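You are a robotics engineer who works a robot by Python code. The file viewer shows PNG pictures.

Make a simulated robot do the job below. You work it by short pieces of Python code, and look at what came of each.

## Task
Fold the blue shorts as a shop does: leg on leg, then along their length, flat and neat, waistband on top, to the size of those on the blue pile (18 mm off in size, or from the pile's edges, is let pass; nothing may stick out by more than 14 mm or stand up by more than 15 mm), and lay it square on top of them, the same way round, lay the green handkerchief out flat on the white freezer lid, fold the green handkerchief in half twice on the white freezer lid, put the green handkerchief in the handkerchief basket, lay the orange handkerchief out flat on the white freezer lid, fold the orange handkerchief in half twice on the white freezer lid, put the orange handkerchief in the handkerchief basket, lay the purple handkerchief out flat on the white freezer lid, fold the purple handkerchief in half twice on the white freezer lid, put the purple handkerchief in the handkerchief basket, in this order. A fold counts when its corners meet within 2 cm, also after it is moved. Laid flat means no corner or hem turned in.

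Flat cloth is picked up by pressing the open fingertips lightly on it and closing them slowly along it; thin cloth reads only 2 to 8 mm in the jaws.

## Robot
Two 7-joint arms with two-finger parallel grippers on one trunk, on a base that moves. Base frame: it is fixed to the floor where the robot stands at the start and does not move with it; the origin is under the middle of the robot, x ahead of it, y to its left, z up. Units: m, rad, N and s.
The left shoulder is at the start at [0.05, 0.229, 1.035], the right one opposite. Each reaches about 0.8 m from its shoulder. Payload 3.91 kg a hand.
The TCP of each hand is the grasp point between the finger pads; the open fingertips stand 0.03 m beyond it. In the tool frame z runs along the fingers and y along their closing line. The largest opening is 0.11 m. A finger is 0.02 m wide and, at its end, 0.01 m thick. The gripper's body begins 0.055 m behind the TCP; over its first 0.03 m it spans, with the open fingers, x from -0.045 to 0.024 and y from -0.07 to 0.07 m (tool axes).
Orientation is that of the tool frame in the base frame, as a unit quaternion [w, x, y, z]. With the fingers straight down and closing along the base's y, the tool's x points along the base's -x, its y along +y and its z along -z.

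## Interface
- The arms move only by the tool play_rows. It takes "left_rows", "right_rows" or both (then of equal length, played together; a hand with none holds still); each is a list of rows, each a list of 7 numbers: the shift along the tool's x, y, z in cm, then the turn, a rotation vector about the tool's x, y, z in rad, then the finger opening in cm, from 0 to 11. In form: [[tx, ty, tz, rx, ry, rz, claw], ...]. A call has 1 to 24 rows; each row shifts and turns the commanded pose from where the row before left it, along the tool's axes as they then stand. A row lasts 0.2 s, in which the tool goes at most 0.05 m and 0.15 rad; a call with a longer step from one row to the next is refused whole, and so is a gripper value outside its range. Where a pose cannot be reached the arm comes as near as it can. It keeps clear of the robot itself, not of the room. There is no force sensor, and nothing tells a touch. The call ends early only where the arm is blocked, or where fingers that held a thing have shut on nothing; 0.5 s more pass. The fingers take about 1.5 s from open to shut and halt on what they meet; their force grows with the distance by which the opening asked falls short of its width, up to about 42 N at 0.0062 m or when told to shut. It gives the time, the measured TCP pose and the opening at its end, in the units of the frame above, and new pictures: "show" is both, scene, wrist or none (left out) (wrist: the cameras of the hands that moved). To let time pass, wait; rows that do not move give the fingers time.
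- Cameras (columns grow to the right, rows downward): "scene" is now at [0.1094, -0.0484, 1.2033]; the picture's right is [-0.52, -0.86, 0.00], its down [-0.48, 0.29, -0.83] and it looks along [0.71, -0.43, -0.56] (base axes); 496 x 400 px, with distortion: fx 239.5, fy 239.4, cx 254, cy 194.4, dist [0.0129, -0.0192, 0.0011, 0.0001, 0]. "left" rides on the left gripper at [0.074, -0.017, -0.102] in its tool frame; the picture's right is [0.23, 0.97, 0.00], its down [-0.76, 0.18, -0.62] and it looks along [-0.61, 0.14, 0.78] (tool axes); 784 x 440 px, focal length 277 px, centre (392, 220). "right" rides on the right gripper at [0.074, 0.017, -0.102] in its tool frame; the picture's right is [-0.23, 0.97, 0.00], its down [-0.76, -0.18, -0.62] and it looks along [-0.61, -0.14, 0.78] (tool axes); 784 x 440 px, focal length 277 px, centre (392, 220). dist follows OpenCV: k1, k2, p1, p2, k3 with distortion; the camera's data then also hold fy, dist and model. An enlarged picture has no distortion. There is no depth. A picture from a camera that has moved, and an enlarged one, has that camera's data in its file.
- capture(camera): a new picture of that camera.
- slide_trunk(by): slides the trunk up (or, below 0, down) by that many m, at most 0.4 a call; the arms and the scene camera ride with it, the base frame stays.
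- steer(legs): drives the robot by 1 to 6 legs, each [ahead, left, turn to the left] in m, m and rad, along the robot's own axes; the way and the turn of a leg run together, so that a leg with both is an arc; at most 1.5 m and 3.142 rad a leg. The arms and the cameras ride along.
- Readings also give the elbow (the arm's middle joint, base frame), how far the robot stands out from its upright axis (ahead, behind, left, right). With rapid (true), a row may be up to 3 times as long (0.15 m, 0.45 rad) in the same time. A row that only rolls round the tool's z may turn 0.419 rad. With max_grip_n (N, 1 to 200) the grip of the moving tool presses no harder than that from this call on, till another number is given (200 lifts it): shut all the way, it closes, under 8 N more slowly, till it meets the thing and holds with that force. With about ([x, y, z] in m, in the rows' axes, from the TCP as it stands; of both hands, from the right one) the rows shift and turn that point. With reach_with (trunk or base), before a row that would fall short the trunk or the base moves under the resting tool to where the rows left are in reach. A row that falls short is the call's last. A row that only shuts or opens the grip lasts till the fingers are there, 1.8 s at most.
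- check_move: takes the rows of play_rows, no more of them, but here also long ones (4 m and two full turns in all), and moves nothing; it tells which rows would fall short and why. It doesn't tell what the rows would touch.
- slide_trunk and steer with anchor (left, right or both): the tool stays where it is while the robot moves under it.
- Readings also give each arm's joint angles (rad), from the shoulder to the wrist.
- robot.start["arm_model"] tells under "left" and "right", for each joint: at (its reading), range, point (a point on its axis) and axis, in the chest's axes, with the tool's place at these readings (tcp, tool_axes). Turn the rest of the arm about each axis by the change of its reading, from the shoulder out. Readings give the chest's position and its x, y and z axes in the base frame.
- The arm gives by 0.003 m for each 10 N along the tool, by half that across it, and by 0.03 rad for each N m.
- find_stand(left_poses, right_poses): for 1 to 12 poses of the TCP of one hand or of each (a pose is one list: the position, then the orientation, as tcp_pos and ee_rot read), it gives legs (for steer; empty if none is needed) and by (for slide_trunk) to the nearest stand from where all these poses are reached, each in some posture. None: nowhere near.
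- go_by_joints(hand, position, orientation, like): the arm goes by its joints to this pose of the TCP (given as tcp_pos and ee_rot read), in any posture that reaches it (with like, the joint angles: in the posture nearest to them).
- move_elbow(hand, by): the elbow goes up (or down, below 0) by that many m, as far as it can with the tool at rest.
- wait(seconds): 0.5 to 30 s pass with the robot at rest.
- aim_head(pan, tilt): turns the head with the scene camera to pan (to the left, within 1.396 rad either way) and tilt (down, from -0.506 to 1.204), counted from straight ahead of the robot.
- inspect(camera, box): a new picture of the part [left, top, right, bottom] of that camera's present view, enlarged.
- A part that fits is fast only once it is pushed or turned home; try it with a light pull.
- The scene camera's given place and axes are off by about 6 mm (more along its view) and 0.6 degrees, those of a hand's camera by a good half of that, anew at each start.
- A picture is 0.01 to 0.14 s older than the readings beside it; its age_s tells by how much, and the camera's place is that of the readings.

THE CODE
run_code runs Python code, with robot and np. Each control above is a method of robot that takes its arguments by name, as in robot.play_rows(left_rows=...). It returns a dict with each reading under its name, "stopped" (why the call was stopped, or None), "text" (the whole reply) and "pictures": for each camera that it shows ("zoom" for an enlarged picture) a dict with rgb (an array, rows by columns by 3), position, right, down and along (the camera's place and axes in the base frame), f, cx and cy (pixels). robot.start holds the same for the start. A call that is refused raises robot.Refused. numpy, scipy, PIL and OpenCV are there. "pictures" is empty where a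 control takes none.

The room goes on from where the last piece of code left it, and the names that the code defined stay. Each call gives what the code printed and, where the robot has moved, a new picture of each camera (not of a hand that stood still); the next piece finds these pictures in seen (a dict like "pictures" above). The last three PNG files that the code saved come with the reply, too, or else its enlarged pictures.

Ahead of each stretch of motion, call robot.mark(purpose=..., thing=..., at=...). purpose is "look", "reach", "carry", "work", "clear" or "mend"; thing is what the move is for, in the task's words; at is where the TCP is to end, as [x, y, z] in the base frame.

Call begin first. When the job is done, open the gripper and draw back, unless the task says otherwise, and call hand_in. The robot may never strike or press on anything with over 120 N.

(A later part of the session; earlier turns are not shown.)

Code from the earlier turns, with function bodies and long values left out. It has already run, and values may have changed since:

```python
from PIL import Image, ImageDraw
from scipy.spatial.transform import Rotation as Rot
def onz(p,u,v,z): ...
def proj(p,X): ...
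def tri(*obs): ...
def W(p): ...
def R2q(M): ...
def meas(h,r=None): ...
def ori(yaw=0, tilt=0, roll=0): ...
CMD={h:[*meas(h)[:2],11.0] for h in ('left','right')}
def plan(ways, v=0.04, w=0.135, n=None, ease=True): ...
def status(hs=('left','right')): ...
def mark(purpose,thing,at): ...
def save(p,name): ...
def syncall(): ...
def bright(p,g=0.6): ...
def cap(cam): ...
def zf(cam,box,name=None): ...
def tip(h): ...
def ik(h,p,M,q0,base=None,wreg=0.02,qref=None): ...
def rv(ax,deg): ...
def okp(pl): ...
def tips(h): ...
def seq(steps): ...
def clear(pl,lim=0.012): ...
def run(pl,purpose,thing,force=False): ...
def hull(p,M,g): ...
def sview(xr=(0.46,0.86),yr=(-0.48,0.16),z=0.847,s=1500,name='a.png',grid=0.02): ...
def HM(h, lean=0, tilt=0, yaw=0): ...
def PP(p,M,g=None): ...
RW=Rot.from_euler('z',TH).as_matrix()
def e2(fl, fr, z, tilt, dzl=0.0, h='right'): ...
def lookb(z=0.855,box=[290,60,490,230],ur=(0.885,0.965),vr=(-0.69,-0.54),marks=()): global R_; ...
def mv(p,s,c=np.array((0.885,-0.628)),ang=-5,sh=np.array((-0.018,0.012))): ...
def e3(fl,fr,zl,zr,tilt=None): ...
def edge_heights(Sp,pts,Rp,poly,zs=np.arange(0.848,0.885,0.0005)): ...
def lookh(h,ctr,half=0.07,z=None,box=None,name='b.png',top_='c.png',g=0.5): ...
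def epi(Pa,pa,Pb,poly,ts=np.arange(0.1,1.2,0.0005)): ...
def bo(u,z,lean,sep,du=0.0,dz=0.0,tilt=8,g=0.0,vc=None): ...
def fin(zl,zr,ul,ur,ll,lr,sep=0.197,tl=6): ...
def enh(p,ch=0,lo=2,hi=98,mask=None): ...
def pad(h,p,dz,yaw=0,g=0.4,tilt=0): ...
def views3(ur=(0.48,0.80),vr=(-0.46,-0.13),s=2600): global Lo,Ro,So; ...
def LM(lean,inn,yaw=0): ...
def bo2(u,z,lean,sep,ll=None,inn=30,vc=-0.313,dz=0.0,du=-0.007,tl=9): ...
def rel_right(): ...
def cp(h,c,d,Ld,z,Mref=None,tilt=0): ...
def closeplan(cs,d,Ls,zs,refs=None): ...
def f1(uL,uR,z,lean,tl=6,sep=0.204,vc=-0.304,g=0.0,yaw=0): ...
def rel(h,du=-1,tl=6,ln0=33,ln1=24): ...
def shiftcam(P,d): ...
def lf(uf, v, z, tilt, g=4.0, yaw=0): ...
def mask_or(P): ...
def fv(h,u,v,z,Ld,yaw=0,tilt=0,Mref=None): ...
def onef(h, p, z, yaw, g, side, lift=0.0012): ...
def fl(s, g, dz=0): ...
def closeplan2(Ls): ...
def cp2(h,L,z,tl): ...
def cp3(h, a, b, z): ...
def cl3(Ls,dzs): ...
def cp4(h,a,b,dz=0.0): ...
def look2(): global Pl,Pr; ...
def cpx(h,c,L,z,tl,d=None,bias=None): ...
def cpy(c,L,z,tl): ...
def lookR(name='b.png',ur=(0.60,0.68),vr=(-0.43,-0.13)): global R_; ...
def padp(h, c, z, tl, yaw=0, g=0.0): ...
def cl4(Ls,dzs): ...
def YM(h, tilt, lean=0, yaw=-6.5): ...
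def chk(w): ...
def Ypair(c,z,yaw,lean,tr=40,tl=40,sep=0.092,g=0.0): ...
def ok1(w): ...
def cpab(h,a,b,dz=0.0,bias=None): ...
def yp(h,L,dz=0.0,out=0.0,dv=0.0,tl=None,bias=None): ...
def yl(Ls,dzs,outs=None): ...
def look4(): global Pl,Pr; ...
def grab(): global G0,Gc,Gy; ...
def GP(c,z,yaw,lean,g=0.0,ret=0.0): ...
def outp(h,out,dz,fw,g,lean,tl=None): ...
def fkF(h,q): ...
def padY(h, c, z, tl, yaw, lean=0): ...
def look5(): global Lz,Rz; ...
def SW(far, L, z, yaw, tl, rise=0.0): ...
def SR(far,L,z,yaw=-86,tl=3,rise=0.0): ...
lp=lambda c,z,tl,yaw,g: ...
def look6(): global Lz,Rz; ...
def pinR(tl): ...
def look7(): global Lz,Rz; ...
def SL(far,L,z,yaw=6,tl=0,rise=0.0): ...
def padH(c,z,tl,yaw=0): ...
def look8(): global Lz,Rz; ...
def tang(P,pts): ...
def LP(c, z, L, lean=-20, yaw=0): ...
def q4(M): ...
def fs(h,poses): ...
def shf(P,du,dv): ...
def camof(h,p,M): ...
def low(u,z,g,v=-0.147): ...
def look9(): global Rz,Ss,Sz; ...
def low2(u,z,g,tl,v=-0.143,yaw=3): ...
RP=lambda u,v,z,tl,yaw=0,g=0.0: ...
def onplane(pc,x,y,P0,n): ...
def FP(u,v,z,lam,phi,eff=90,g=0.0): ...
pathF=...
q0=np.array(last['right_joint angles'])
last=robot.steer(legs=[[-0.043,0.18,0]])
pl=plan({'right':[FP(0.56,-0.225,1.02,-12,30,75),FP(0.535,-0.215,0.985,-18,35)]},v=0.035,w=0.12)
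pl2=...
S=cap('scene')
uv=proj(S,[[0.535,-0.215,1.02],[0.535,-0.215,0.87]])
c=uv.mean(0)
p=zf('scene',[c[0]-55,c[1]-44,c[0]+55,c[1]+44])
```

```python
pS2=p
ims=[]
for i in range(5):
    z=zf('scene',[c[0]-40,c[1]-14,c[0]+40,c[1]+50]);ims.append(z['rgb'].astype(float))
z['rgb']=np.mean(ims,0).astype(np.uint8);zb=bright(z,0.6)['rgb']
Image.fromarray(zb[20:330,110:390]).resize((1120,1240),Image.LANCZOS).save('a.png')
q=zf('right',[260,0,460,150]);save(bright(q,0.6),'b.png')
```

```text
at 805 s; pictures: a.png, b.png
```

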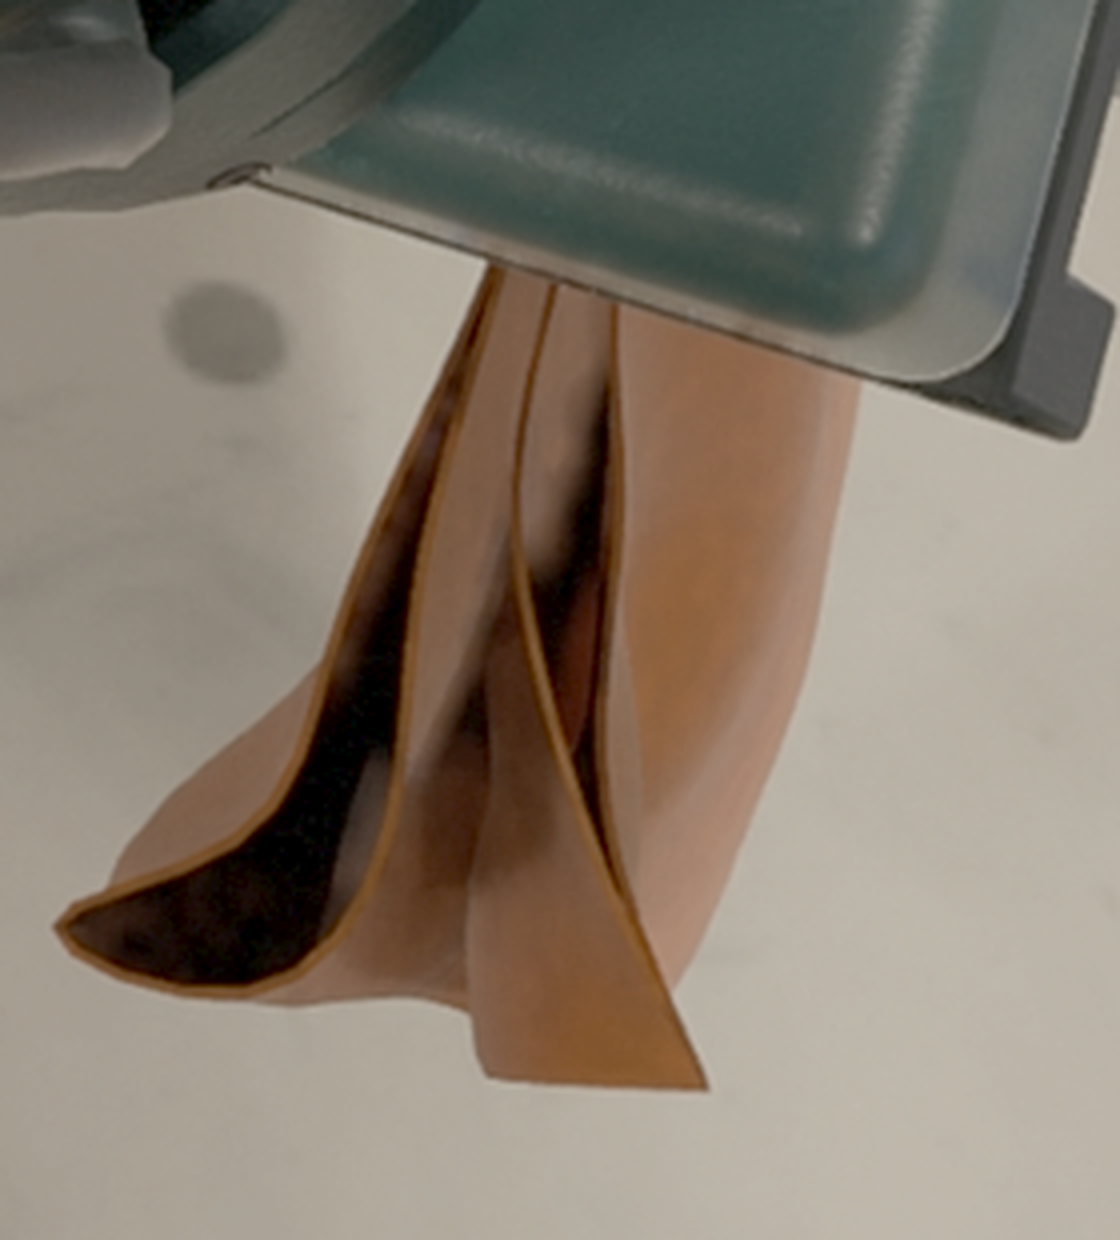

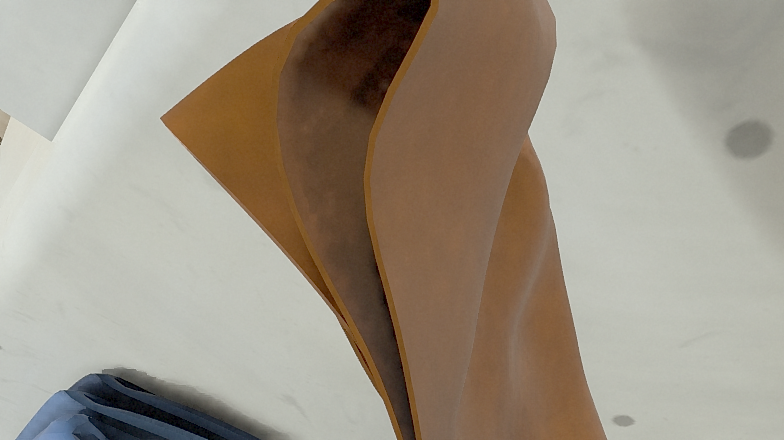

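```python
pl=plan({'right':[FP(0.527,-0.220,0.957,-20,35),FP(0.540,-0.185,0.922,-22,35),FP(0.556,-0.153,0.893,-24,35)]},v=0.016)
run(pl,'mend','orange handkerchief')
S=cap('scene')
uv=proj(S,[[0.52,-0.17,0.87]]);c=uv[0]
p=zf('scene',[c[0]-55,c[1]-44,c[0]+55,c[1]+44]);Image.fromarray(bright(p,0.7)['rgb']).resize((p['rgb'].shape[1]*2,p['rgb'].shape[0]*2),Image.LANCZOS).save('a.png')
```

```text
ok 9 {'hands': 0.174}
right pos [ 0.5477 -0.1344  0.916 ] err mm [0.1 0.5 0.6] rot err 0.004 gap 0.0032 q [1.566, -0.01, -2.108, 1.621, -1.852, 1.723, -0.974] elb [ 0.4923 -0.2784  1.2121]
base [ 0.132  -0.0687] -0.005 chest z 1.2233 out [0.61, 0.3, 0.53, 0.3] t 807.5
at 808 s; pictures: scene, right, a.png
```

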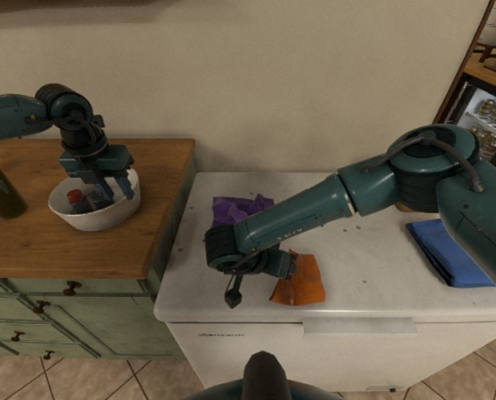

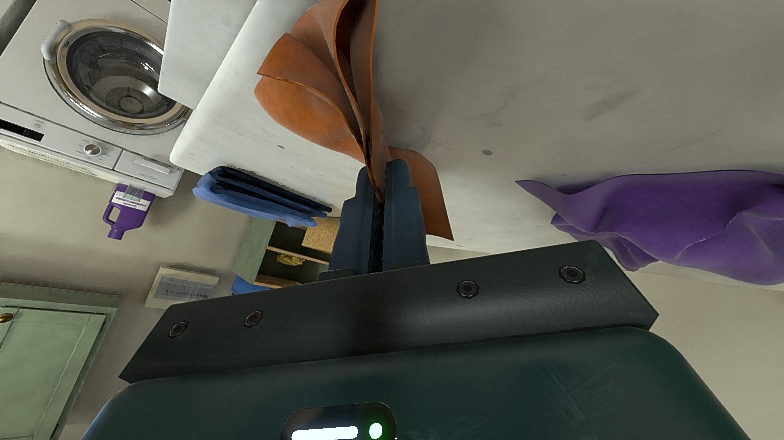

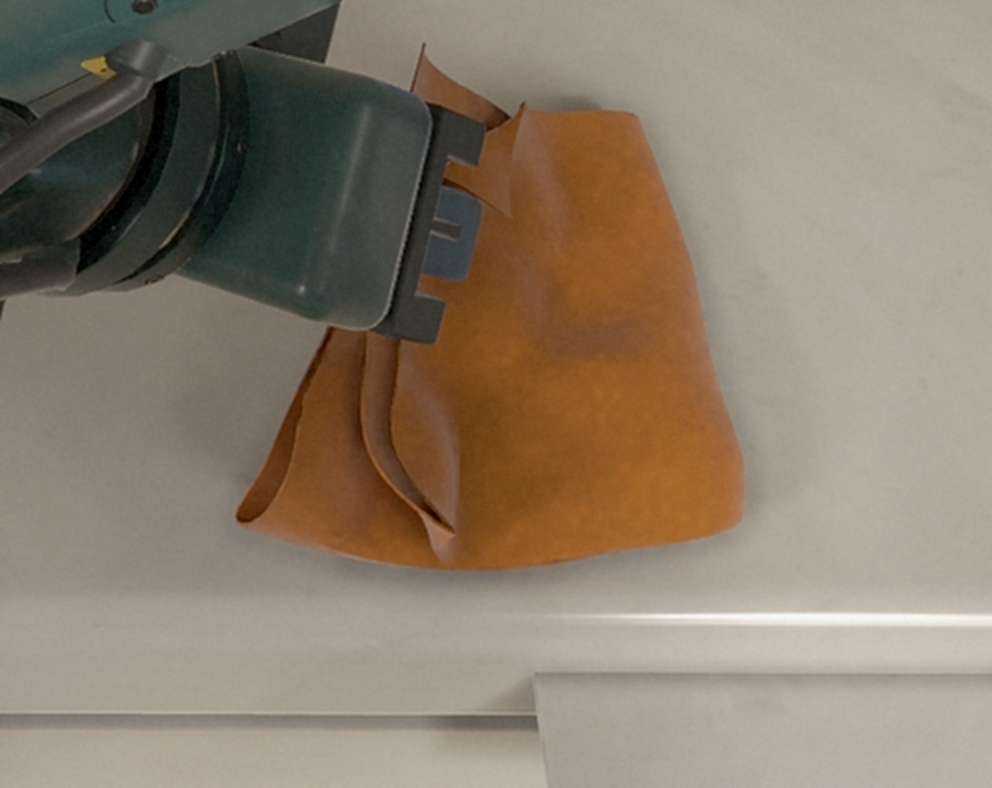

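```python
a=FP(0.568,-0.137,0.874,-30,28);b=FP(0.576,-0.127,0.8615,-38,15)
pl=plan({'right':[a,b]},v=0.012,w=0.09)
print(okp(pl),clear(pl))
Mb=b[1];print(Mb)
H=hull(*b);print(H[:,2].min())
```

```text
ok {'hands': 0.132}
[[-0.9743  0.204   0.0961]
 [ 0.0961  0.7612 -0.6414]
 [-0.204  -0.6157 -0.7612]]
0.8724446926360667
at 808 s; pictures: scene
```

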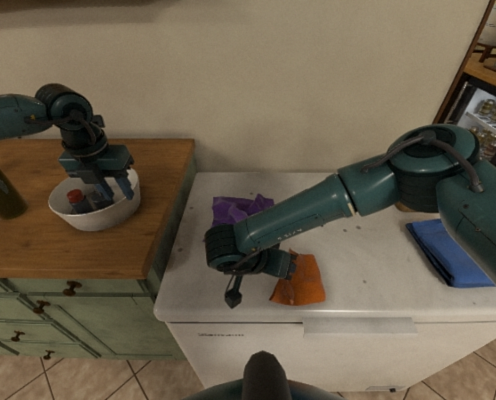

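```python
b1=(b[0],b[1],1.2)
c1=FP(0.576,-0.105,0.8625,-38,10,g=1.4);c2=FP(0.576,-0.080,0.866,-34,8,g=1.4);c3=FP(0.575,-0.075,0.90,-20,8,g=1.4)
pl=seq([({'right':[a,b]},dict(v=0.012,w=0.09)),({'right':[b1]},dict(raw=True)),({'right':[c1,c2,c3]},dict(v=0.013,w=0.09))])
print(okp(pl),clear(pl))
```

```text
ok {'hands': 0.096}
at 808 s; pictures: scene
```

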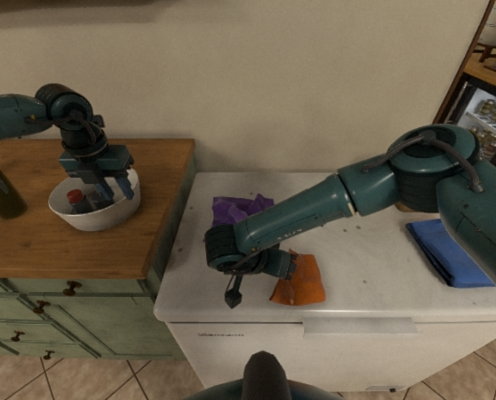

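```python
pl=seq([({'right':[a,b]},dict(v=0.012,w=0.09)),({'right':[b1]},dict(raw=True))])
if run(pl,'mend','orange handkerchief'):
    c4=PP((0.59,-0.15,0.95),HM('right',-8,0,60),2.0);c5=PP((0.60,-0.25,0.96),HM('right',0,8,35),3.0)
    pl=seq([({'right':[c1,c2,c3]},dict(v=0.013,w=0.09)),({'right':[c4,c5]},dict(v=0.035,w=0.13))])
    run(pl,'clear','orange handkerchief')
p=sview((0.46,0.68),(-0.27,-0.04),z=0.85,s=4000,name='a.png')
save(bright(p,0.7),'b.png')
```

```text
ok 7 {'hands': 0.132}
right pos [ 0.573  -0.1075  0.8839] err mm [-0.1  0.3 -0.4] rot err 0.005 gap 0.0122 q [1.456, -0.147, -2.107, 1.213, -1.719, 1.716, -1.559] elb [ 0.4835 -0.2369  1.1781]
base [ 0.132  -0.0687] -0.005 chest z 1.2232 out [0.61, 0.3, 0.53, 0.3] t 809.3
ok 15 {'hands': 0.096}
right pos [ 0.6021 -0.2533  0.9901] err mm [-0.3  0.2  0.4] rot err 0.002 gap 0.0313 q [1.562, 0.761, -1.702, 1.677, -1.456, 1.395, -1.29] elb [ 0.4199 -0.4983  1.2191]
base [ 0.1321 -0.0687] -0.005 chest z 1.2232 out [0.61, 0.3, 0.53, 0.49] t 813.0
at 813 s; pictures: scene, right, a.png, b.png
```

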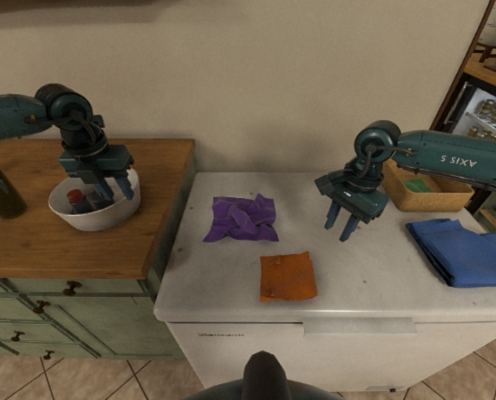

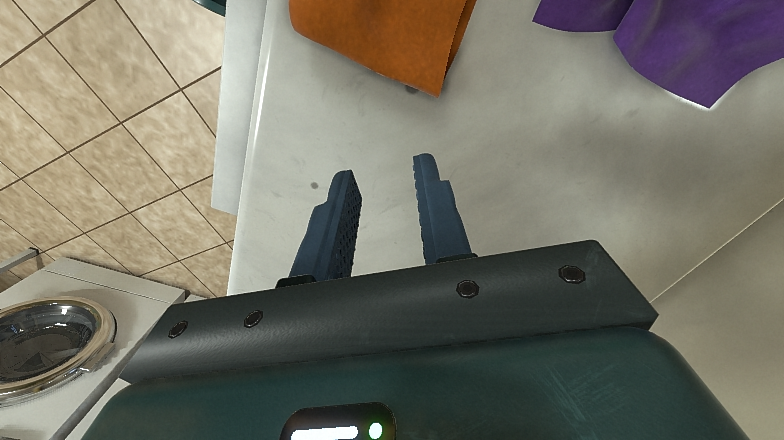

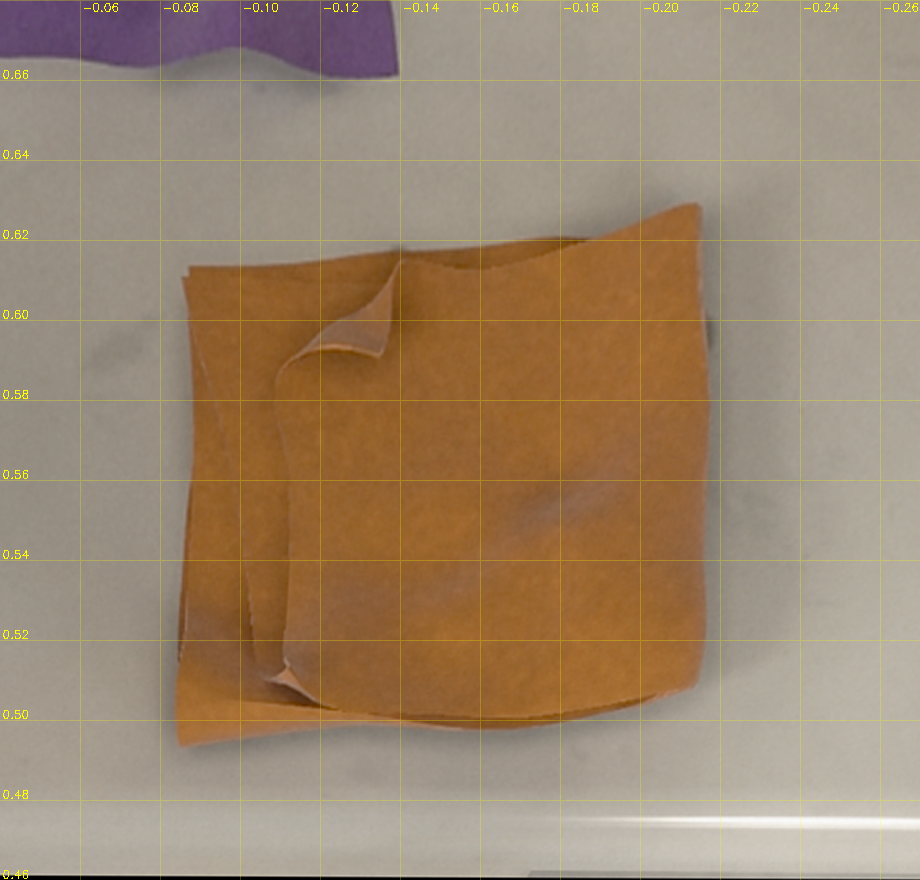

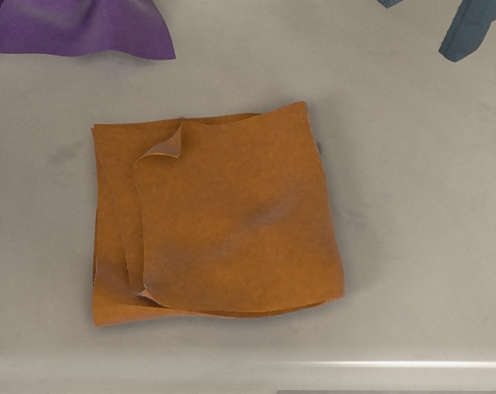

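```python
pS3=p
def DP(u,v,z,lam,g,yaw=45,tl=0): return PP((u,v,z),HM('right',lam,tl,yaw),g)
pl=plan({'right':[DP(0.585,-0.19,0.93,10,2.6),DP(0.583,-0.143,0.89,28,2.4)]},v=0.03,w=0.11)
run(pl,'reach','orange handkerchief')
R1=cap('right')
uv=proj(R1,[[0.595,-0.13,0.855],[0.51,-0.11,0.855]]);print(uv)
q=zf('right',[uv[0,0]-110,uv[0,1]-62,uv[0,0]+110,uv[0,1]+62]);save(bright(q,0.7),'a.png')
```

```text
ok 6 {'hands': 0.274}
right pos [ 0.5729 -0.1537  0.9168] err mm [-0.1 -0.7  0.3] rot err 0.002 gap 0.0241 q [1.363, 0.728, -1.796, 1.995, -2.18, 0.909, -0.895] elb [ 0.4196 -0.4913  1.1679]
base [ 0.132  -0.0687] -0.005 chest z 1.2226 out [0.61, 0.3, 0.53, 0.48] t 815.2
[[384.8262 145.9202]
 [255.6848  32.3941]]
at 815 s; pictures: scene, right, a.png
```

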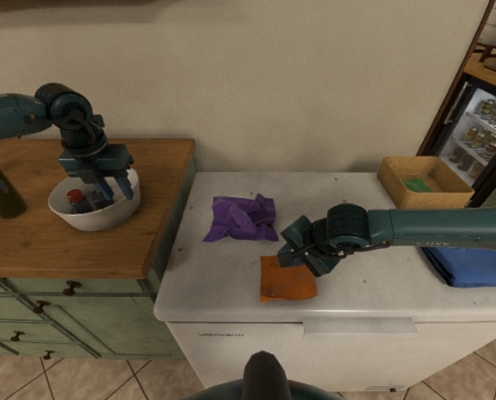

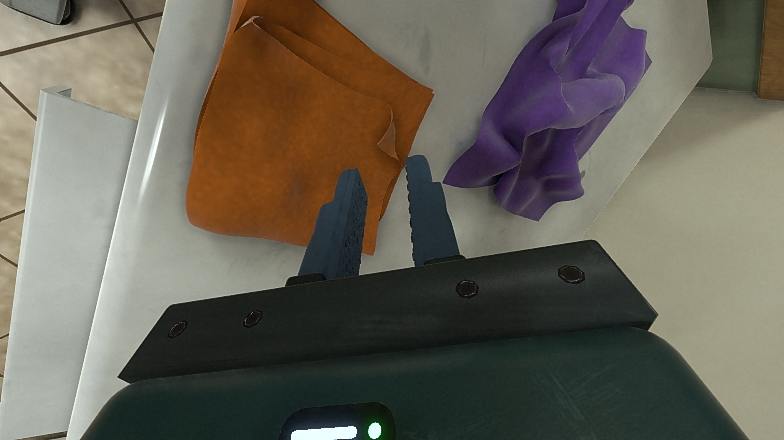

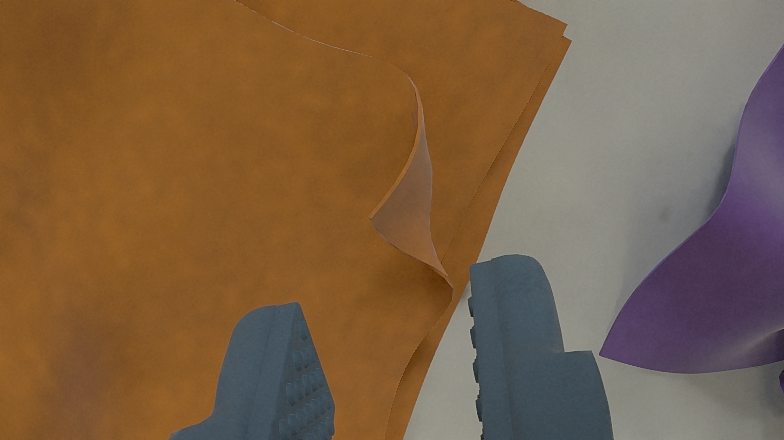

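```python
qR1=q
Image.fromarray(bright(pS3,0.7)['rgb'][90:340,70:250]).resize((900,1250),Image.LANCZOS).save('a.png')
q2=zf('right',[205,0,345,79]);save(bright(q2,0.7),'b.png')
```

```text
at 815 s; pictures: a.png, b.png
```

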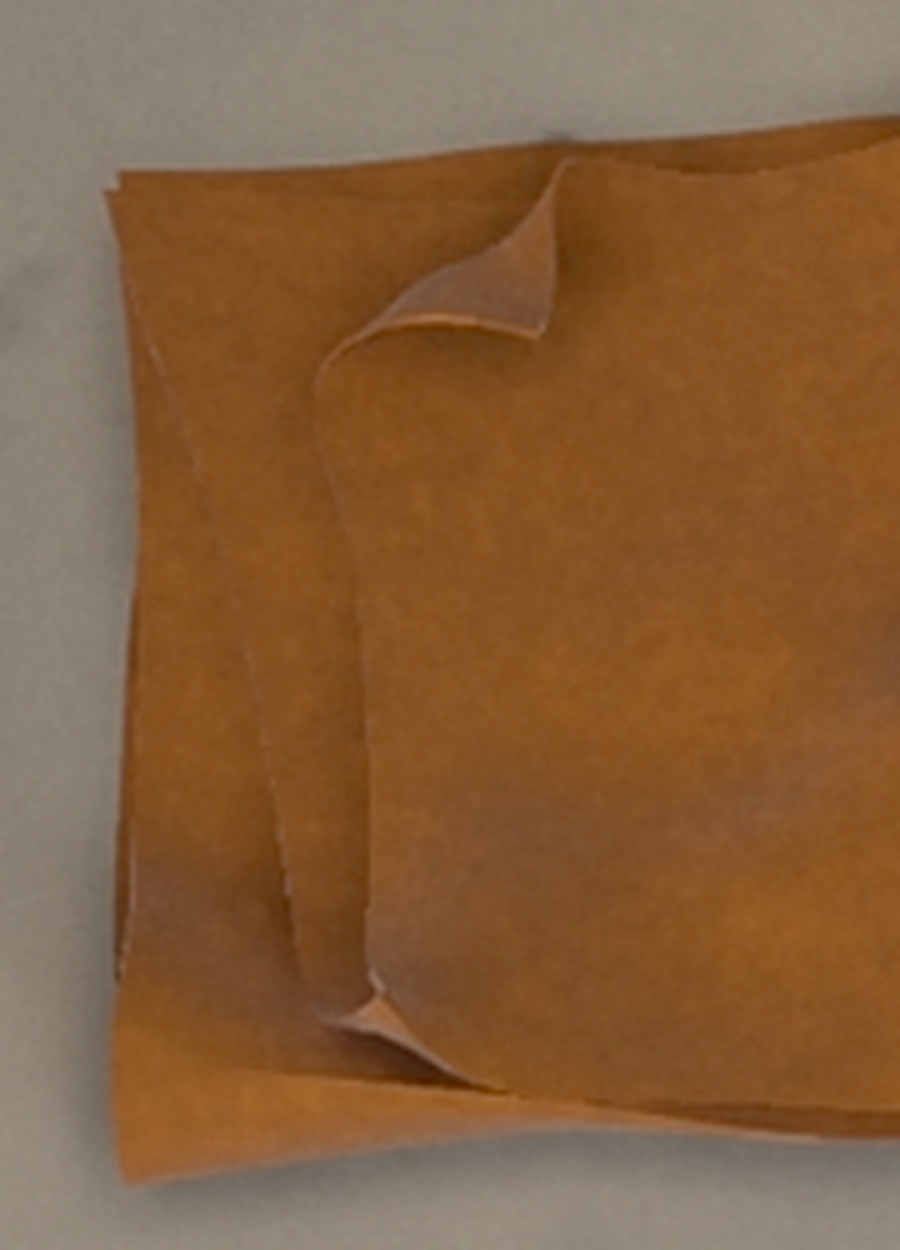

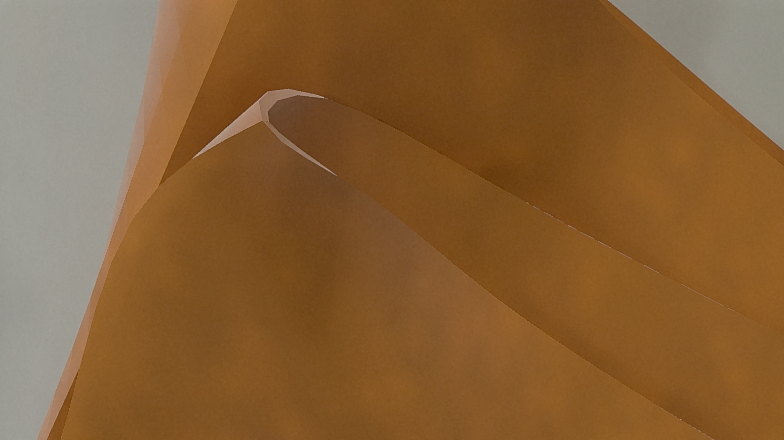

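```python
sx=lambda x,y:(70+x/5,90+y/5)
for nm,a,b,cam in [('FLtip',(542,337),(370,220),qR1),('creaseFar',(568,160),(451,285),qR1),('creaseHem',(325,365),(410,75),qR1),('cA',(120,172),(571,41),qR1),('cB',(106,191),(567,24),qR1),('cuff',(380,988),(263,120),q2)]:
    print(nm,tri((pS3,*sx(*a)),(cam,*b)))
print(onz(qR1,571,41,0.847),onz(qR1,567,24,0.848),onz(qR1,600,356,0.847))
```

```text
FLtip (array([ 0.5855, -0.1326,  0.8606]), [0.0021, 0.0021])
creaseFar (array([ 0.5541, -0.1287,  0.9388]), [0.0003, 0.0003])
creaseHem (array([ 0.5776, -0.1085,  0.8671]), [0.0013, 0.0013])
cA (array([ 0.6104, -0.0874,  0.8555]), [0.0009, 0.0009])
cB (array([ 0.6075, -0.0856,  0.856 ]), [0.0009, 0.0009])
cuff (array([ 0.5065, -0.1094,  0.8657]), [0.0016, 0.0016])
[ 0.6173 -0.0854  0.847 ] [ 0.614  -0.0837  0.848 ] [ 0.6646 -0.1372  0.847 ]
at 815 s; pictures: none, as the robot has not moved
```

```python
pl=plan({'right':[DP(0.576,-0.146,0.873,44,1.8)]},v=0.012,w=0.09)
run(pl,'reach','orange handkerchief')
R2=cap('right')
uv=proj(R2,[[0.595,-0.125,0.853]]);print(uv)
qR2=zf('right',[uv[0,0]-110,uv[0,1]-62,uv[0,0]+110,uv[0,1]+62]);save(bright(qR2,0.7),'a.png')
print(qR1['position'],qR2['position'])
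```

```text
ok 4 {'hands': 0.283}
right pos [ 0.5617 -0.1615  0.8949] err mm [ 0.4 -0.8  0.3] rot err 0.004 gap 0.0197 q [1.119, 0.874, -1.735, 2.068, -2.672, 0.661, -0.712] elb [ 0.3728 -0.5245  1.1259]
base [ 0.132  -0.0687] -0.005 chest z 1.2226 out [0.61, 0.3, 0.53, 0.52] t 816.6
[[394.2146 145.569 ]]
[ 0.5011 -0.1221  1.0164] [ 0.4711 -0.149   0.9822]
at 817 s; pictures: scene, right, a.png
```

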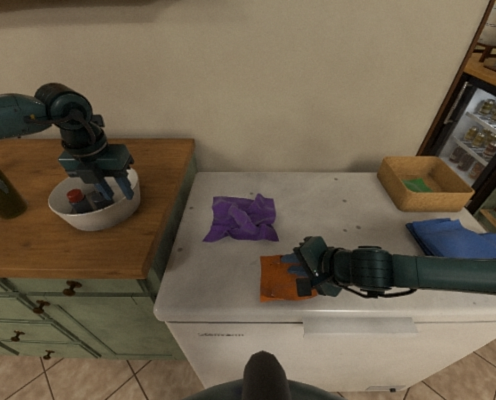

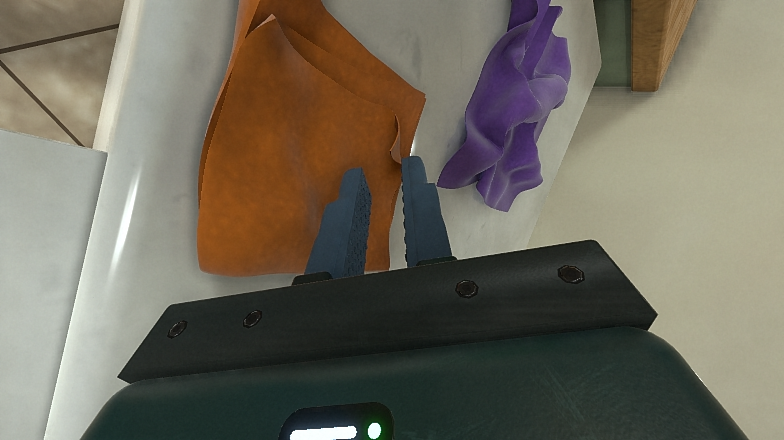

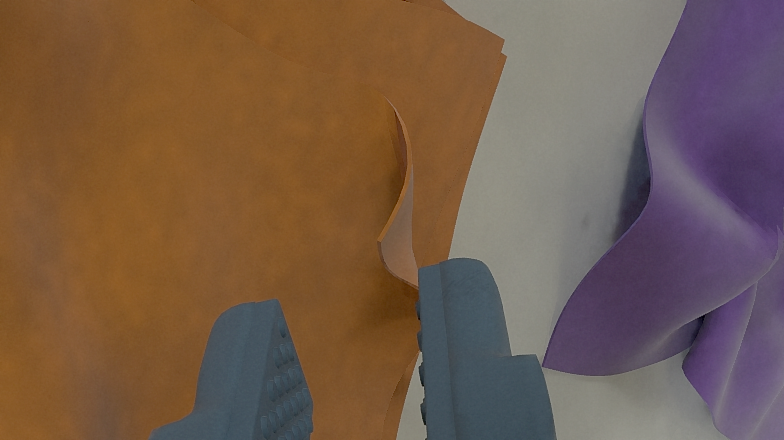

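```python
R1f=R1;R2f=R2
for nm,a,b in [('FLtip',(370,220),(378,242)),('cA',(571,41),(507,56)),('cB',(567,24),(504,40)),('purple',(600,356),(543,367)),('cfar',(451,285),(418,289))]:
    print(nm,tri((qR1,*a),(qR2,*b)))
print('cuff',tri((R1,252,21),(R2,272,15)))
pp,M,g=meas('right')
for s in (-1,1):
    X=pp+M@np.array([0.01,s*g/2,0.03]);print(s,X,proj(qR2,[X]))
```

```text
FLtip (array([ 0.5871, -0.1307,  0.8598]), [0.0005, 0.0005])
cA (array([ 0.62  , -0.0842,  0.8425]), [0.0004, 0.0004])
cB (array([ 0.6171, -0.0823,  0.8431]), [0.0003, 0.0003])
purple (array([ 0.6692, -0.1373,  0.8419]), [0.0004, 0.0004])
cfar (array([ 0.6176, -0.1347,  0.8448]), [0.0025, 0.0025])
cuff (array([ 0.5065, -0.1071,  0.8652]), [0.0007, 0.0007])
-1 [ 0.5644 -0.1447  0.8665] [[276.3031 294.3741]]
1 [ 0.5744 -0.1347  0.8802] [[406.8318 266.2412]]
at 817 s; pictures: none, as the robot has not moved
```

```python
Cc=np.array([0.5996,-0.1182]);dd=np.array([0.69,0.72])
def DPE(d,z,lam,g,yaw=46,geff=None):
    M=HM('right',lam,0,yaw);E=np.array([*(Cc+d*dd),z]);ge=g if geff is None else geff
    return PP(E+M[:,1]*ge/200,M,g)
pl=plan({'right':[DPE(-0.029,0.8575,41,1.8),DPE(-0.022,0.8552,40,1.8),DPE(-0.009,0.855,40,1.8)]},v=0.005,w=0.05)
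run(pl,'mend','orange handkerchief')
R3=cap('right')
qR3=zf('right',[320,110,460,189]);save(bright(qR3,0.7),'a.png')
```

```text
ok 8 {'hands': 0.28}
right pos [ 0.5844 -0.1351  0.8836] err mm [-0.4 -1.5 -0.2] rot err 0.003 gap 0.0197 q [1.196, 0.73, -1.78, 1.936, -2.529, 0.689, -0.766] elb [ 0.4076 -0.4912  1.1289]
base [ 0.132  -0.0687] -0.005 chest z 1.2229 out [0.61, 0.3, 0.53, 0.48] t 818.5
at 819 s; pictures: scene, right, a.png
```

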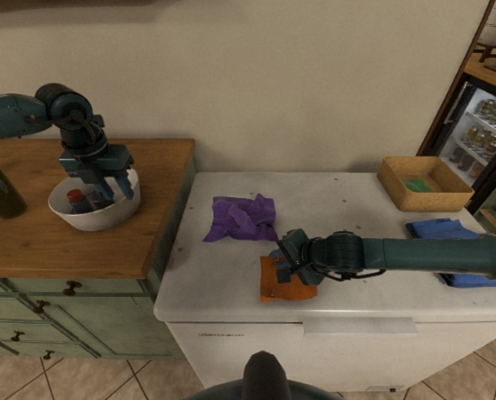

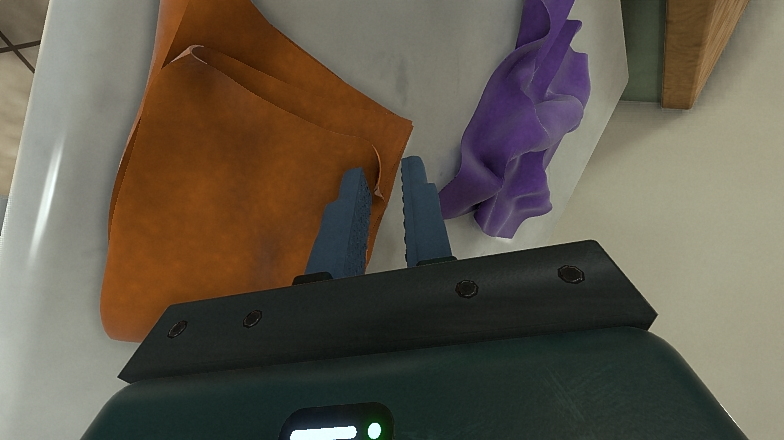

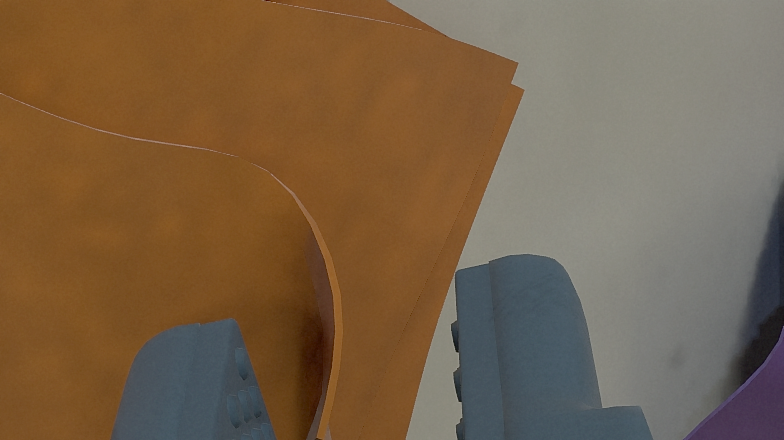

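```python
qR3b=zf('right',[310,145,450,224]);save(bright(qR3b,0.7),'a.png')
pp,M,g=meas('right')
X=np.array([0.5871,-0.1307,0.8598]);print(M.T@(X-pp)*100,proj(qR3b,[X]))
for nm,a,b in [('cA',(507,56),(524,90)),('cB',(504,40),(518,62))]: print(nm,tri((qR1,*{'cA':(571,41),'cB':(567,24)}[nm]),(qR2,*a),(qR3,*b)))
```

```text
[ 0.117  -1.149   2.1432] [[289.482  248.1422]]
cA (array([ 0.6198, -0.0844,  0.843 ]), [0.0003, 0.0005, 0.0003])
cB (array([ 0.6169, -0.0824,  0.8434]), [0.0002, 0.0004, 0.0002])
at 819 s; pictures: a.png
```

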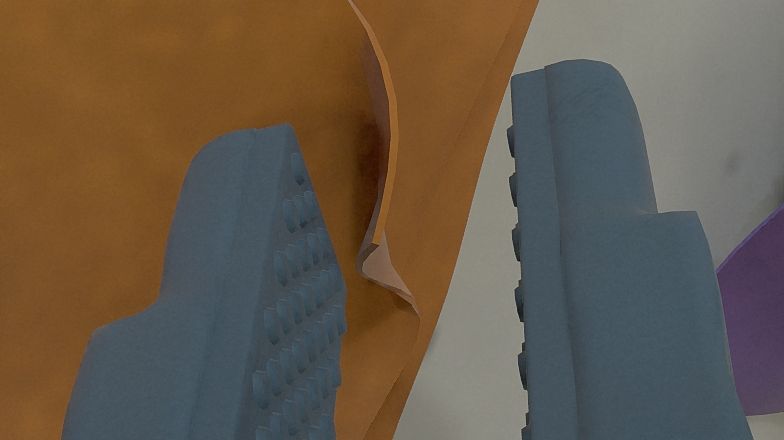

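```python
w1=DPE(-0.005,0.855,40,1.8);M=w1[1]
wc=(w1[0]-M[:,1]*0.005,M,0.0)
pl={'right':[w1]+[(w1[0]-M[:,1]*0.005*s,M,1.8*(1-s)) for s in (0.25,0.5,0.75,1.0)]+[wc]}
run(pl,'mend','orange handkerchief')
qR4=zf('right',[300,120,470,216]);save(bright(qR4,0.7),'a.png')
```

```text
ok 6 {'hands': 0.277}
right pos [ 0.5848 -0.1341  0.881 ] err mm [-0.1 -0.6  0.4] rot err 0.004 gap 0.0017 q [1.187, 0.724, -1.78, 1.929, -2.534, 0.688, -0.764] elb [ 0.4074 -0.4901  1.1271]
base [ 0.132  -0.0687] -0.005 chest z 1.2229 out [0.61, 0.3, 0.53, 0.48] t 820.0
at 820 s; pictures: scene, right, a.png
```

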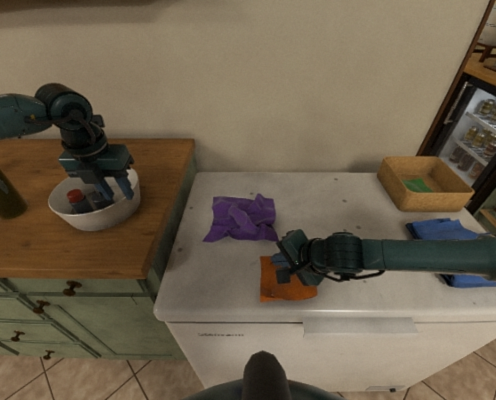

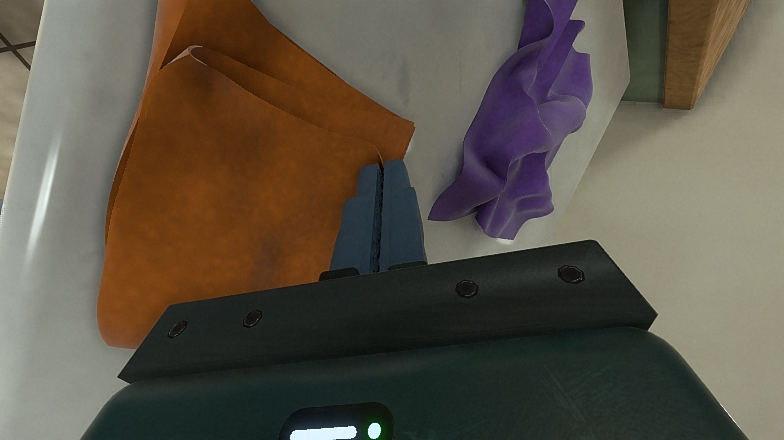

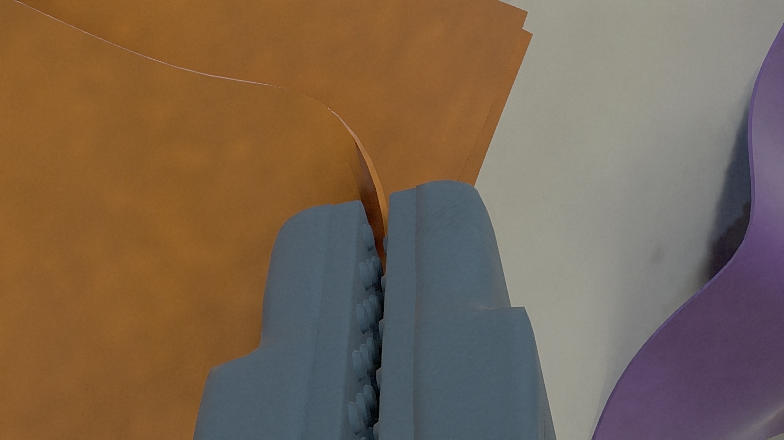

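```python
print(tip('right'),tips('right') if False else '')
wr=[DP(0.607,-0.116,0.860,-25,0,yaw=50),DP(0.601,-0.101,0.859,-30,0,yaw=55)]
def leanM(psi,beta,tau):
    # camera azimuth psi, body leaning toward azimuth beta by tau
    ax=np.array([-np.sin(np.radians(beta)),np.cos(np.radians(beta)),0]);return rv(ax,tau)@ori(psi,0)
def cornerP(c,z,M,g=0.0):
    cs=[M@np.array([sx_*0.009,sy*0.009,0]) for sx_ in(-1,1) for sy in(-1,1)];k=min(cs,key=lambda a:a[2])
    return PP(np.array([c[0],c[1],z])-k,M,g)
qL=np.array(last['left_joint angles']);res=[]
for psi in (-150,-120,-90,-60,-30,0,30):
  for beta in (120,140,160,180,200):
    for tau in (25,32,40):
        M=leanM(psi,beta,tau);w=cornerP((0.553,-0.092),0.855,M)
        HL=hull(*w);dmin=min(np.linalg.norm(HL[:,None]-hull(*x)[None],axis=2).min() for x in wr)-0.012
        if dmin<0.008 or HL[:,2].min()<0.866: continue
        qq,e1,e2_,el=ik('left',w[0],w[1],qL)
        if e1<0.001: res.append((round(dmin,3),psi,beta,tau,round(HL[:,2].min(),3),np.round(qq,2)))
for r_ in sorted(res,key=lambda a:-a[0])[:25]: print(r_)
```

```text
[ 0.5981 -0.12    0.858 ] 
(np.float64(0.021), 0, 180, 40, np.float64(0.877), array([ 1.28,  0.12, -1.95,  1.84, -2.65,  1.51,  1.97]))
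(np.float64(0.016), -150, 180, 40, np.float64(0.875), array([ 1.73, -0.17, -2.38,  1.86, -2.35,  1.17, -0.19]))
(np.float64(0.014), 0, 200, 40, np.float64(0.876), array([ 1.39, -0.02, -2.04,  1.73, -2.39,  1.61,  1.97]))
(np.float64(0.012), -30, 180, 40, np.float64(0.875), array([ 1.38,  0.12, -2.05,  1.88, -2.59,  1.45,  1.54]))
(np.float64(0.011), -150, 200, 40, np.float64(0.877), array([ 1.7 , -0.28, -2.34,  1.68, -2.06,  1.28, -0.42]))
(np.float64(0.011), -30, 200, 40, np.float64(0.874), array([ 1.47, -0.09, -2.12,  1.71, -2.3 ,  1.53,  1.51]))
(np.float64(0.011), 30, 180, 40, np.float64(0.875), array([ 1.17,  0.18, -1.84,  1.86, -2.73,  1.56,  2.38]))
(np.float64(0.01), -60, 180, 40, np.float64(0.874), array([ 1.48,  0.04, -2.14,  1.86, -2.51,  1.39,  1.11]))
(np.float64(0.009), 30, 200, 40, np.float64(0.877), array([ 1.3 , -0.02, -1.95,  1.68, -2.47,  1.67,  2.41]))
(np.float64(0.008), -120, 140, 40, np.float64(0.873), array([ 1.49,  0.32, -2.17,  1.98, -2.77,  0.87,  0.2 ]))
at 820 s; pictures: none, as the robot has not moved
```

```python
Mpin=rv([1,0,0],2)@LM(40,0)
def PIN(u,v,z): return cornerP((u,v),z,Mpin)
print([np.round(Mpin@np.array([a_*0.009,b_*0.009,0]),4) for a_ in(-1,1) for b_ in(-1,1)])
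wr=[DP(0.607,-0.115,0.860,-25,0,yaw=48,tl=10),DP(0.601,-0.101,0.8595,-30,0,yaw=52,tl=12)]
w=PIN(0.551,-0.092,0.855)
print([round(np.linalg.norm(hull(*w)[:,None]-hull(*x)[None],axis=2).min()-0.012,3) for x in wr])
pl=plan({'right':[DP(0.601,-0.118,0.8615,15,0,yaw=46,tl=3),DP(0.605,-0.116,0.861,-10,0,yaw=47,tl=7),wr[0]],
         'left':[PP((0.58,0.12,0.99),LM(10,0),1.0),PP((0.545,-0.02,0.935),LM(30,0),0.0),PIN(0.545,-0.088,0.88)]},v=0.03,w=0.10)
print(okp(pl),clear(pl),len(pl['left']))
```

```text
[array([-0.0069,  0.0092, -0.0055]), array([-0.0069, -0.0088, -0.0061]), array([0.0069, 0.0088, 0.0061]), array([ 0.0069, -0.0092,  0.0055])]
[np.float64(0.022), np.float64(0.03)]
ok {'hands': 0.003} 13
at 820 s; pictures: scene
```

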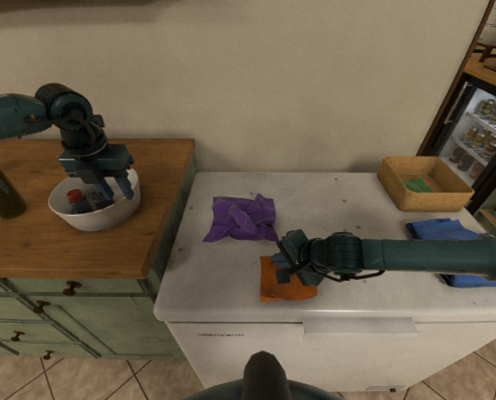

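```python
pl=plan({'right':[DP(0.602,-0.118,0.8615,5,0,yaw=46,tl=5),DP(0.606,-0.116,0.861,-20,0,yaw=47,tl=9),wr[0]],
         'left':[PP((0.56,0.12,0.975),LM(18,0),1.0),PP((0.515,-0.02,0.905),LM(37,0),0.0),PIN(0.538,-0.088,0.872)]},v=0.03,w=0.09)
print(clear(pl))
if min(clear(pl).values())>0.011:
    run(pl,'mend','orange handkerchief')
    qR5=zf('right',[230,20,560,205]);save(bright(qR5,0.7),'a.png')
    qL5=zf('left',[270,90,510,225]);save(bright(qL5,0.7),'b.png')
```

```text
{'hands': 0.042}
ok 15 {'hands': 0.042}
right pos [ 0.6188 -0.1097  0.8875] err mm [-0.4 -0.5  0.7] rot err 0.007 gap 0.0017 q [1.368, -0.059, -1.868, 0.721, -1.332, 1.674, -1.6] elb [ 0.4832 -0.2611  1.1549]
left pos [ 0.526  -0.0803  0.9005] err mm [ 0.4 -0.3 -0.6] rot err 0.006 gap 0.0 q [1.431, 0.106, -2.061, 1.957, -2.536, 1.517, 2.1] elb [0.49   0.1742 1.1701]
base [ 0.132  -0.0687] -0.005 chest z 1.2223 out [0.62, 0.3, 0.31, 0.3] t 823.5
at 823 s; pictures: scene, right, left, a.png, b.png
```

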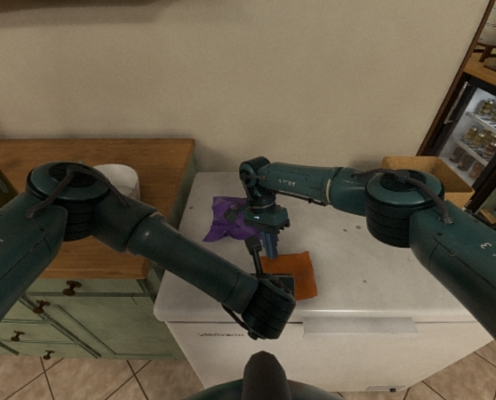

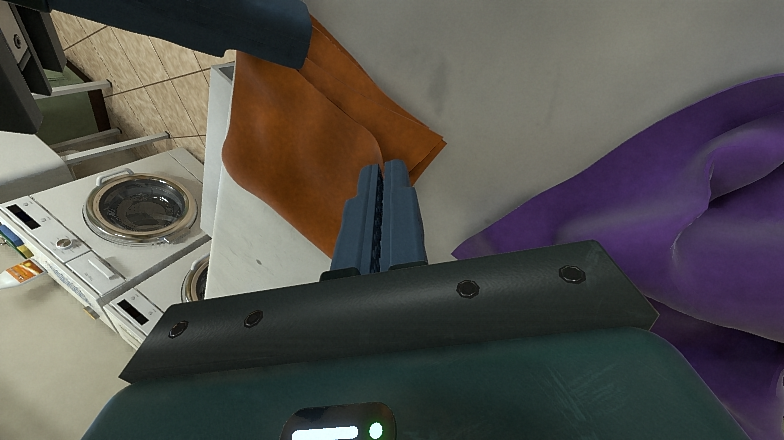

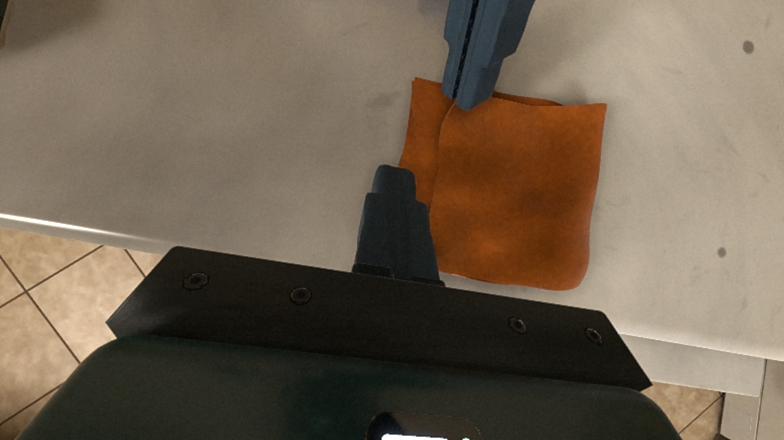

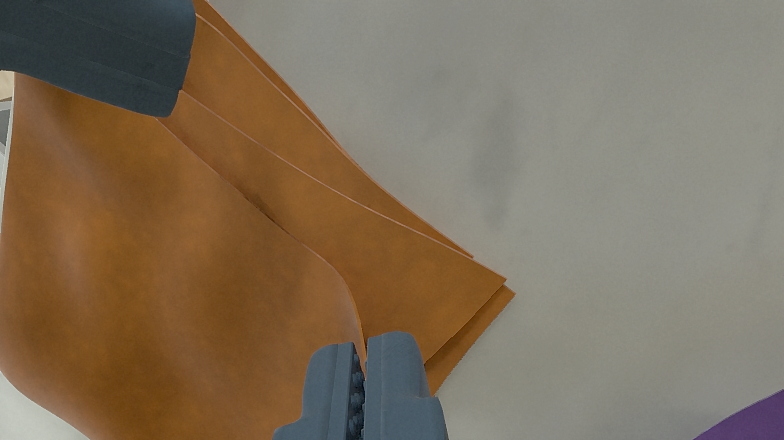

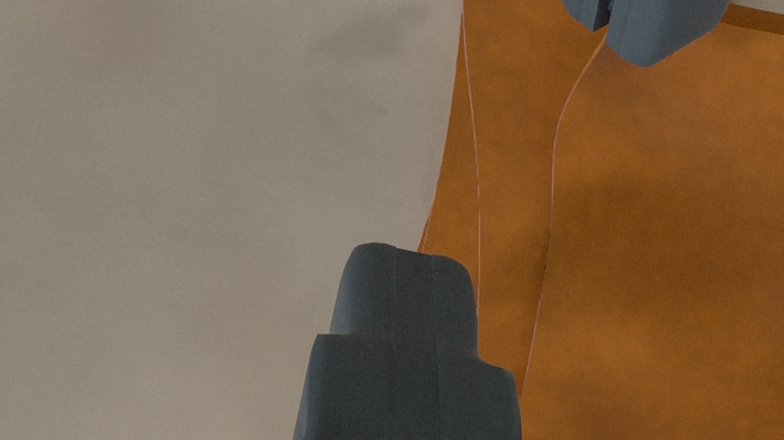

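```python
for nm,pts in [('h12',[(461,15),(450,110),(437,190),(418,250)]),('h3',[(463,15),(475,110),(480,200),(479,320)]),('h4',[(565,105),(553,170),(548,240),(535,330)])]:
    print(nm,[np.round(onz(qL5,*a,0.855)[:2],4) for a in pts])
for nm,a in [('c1',(472,257)),('cB',(506,280)),('cA',(515,293))]: print(nm,onz(qR5,*a,0.845))
print(tip('right'),tip('left'))
L5=cap('left');print(onz(L5,414,78,0.854),onz(L5,606,104,0.86))
for uu in (0.555,0.562,0.568):
    w=PIN(uu,-0.094,0.853);print(uu,[round(np.linalg.norm(hull(*w)[:,None]-hull(*x)[None],axis=2).min()-0.012,3) for x in wr])
```

```text
h12 [array([ 0.6068, -0.0833]), array([ 0.5881, -0.0845]), array([ 0.5723, -0.0848]), array([ 0.5601, -0.0833])]
h3 [array([ 0.6069, -0.0837]), array([ 0.5892, -0.0893]), array([ 0.5721, -0.0934]), array([ 0.5492, -0.0974])]
h4 [array([ 0.5941, -0.1067]), array([ 0.581 , -0.1066]), array([ 0.5673, -0.1081]), array([ 0.5494, -0.1086])]
c1 [ 0.6072 -0.085   0.845 ]
cB [ 0.6159 -0.0837  0.845 ]
cA [ 0.6192 -0.0845  0.845 ]
[ 0.6126 -0.1218  0.8593] [ 0.5383 -0.0793  0.8717]
[ 0.6182 -0.0833  0.854 ] [ 0.6288 -0.2125  0.86  ]
0.555 [np.float64(0.018), np.float64(0.027)]
0.562 [np.float64(0.012), np.float64(0.023)]
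0.568 [np.float64(0.007), np.float64(0.019)]
at 823 s; pictures: none, as the robot has not moved
```

```python
pl=plan({'left':[PIN(0.555,-0.0995,0.862),PIN(0.558,-0.1012,0.8515)]},v=0.008)
if run(pl,'mend','orange handkerchief'):
    e=meas('left')[0][2]-CMD['left'][0][2];print('press err',e)
    qR6=zf('right',[230,20,560,205]);save(bright(qR6,0.7),'a.png')
    qL6=zf('left',[270,60,560,223]);save(bright(qL6,0.7),'b.png')
```

```text
ok 5 {'hands': 0.016}
left pos [ 0.5461 -0.0933  0.8826] err mm [ 0.5 -0.1  2. ] rot err 0.007 gap 0.0 q [1.407, 0.066, -2.08, 1.833, -2.55, 1.447, 2.066] elb [0.4887 0.1622 1.1621]
base [ 0.132  -0.0687] -0.005 chest z 1.2229 out [0.62, 0.3, 0.3, 0.3] t 825.0
press err 0.002037006475835379
at 825 s; pictures: scene, left, a.png, b.png
```

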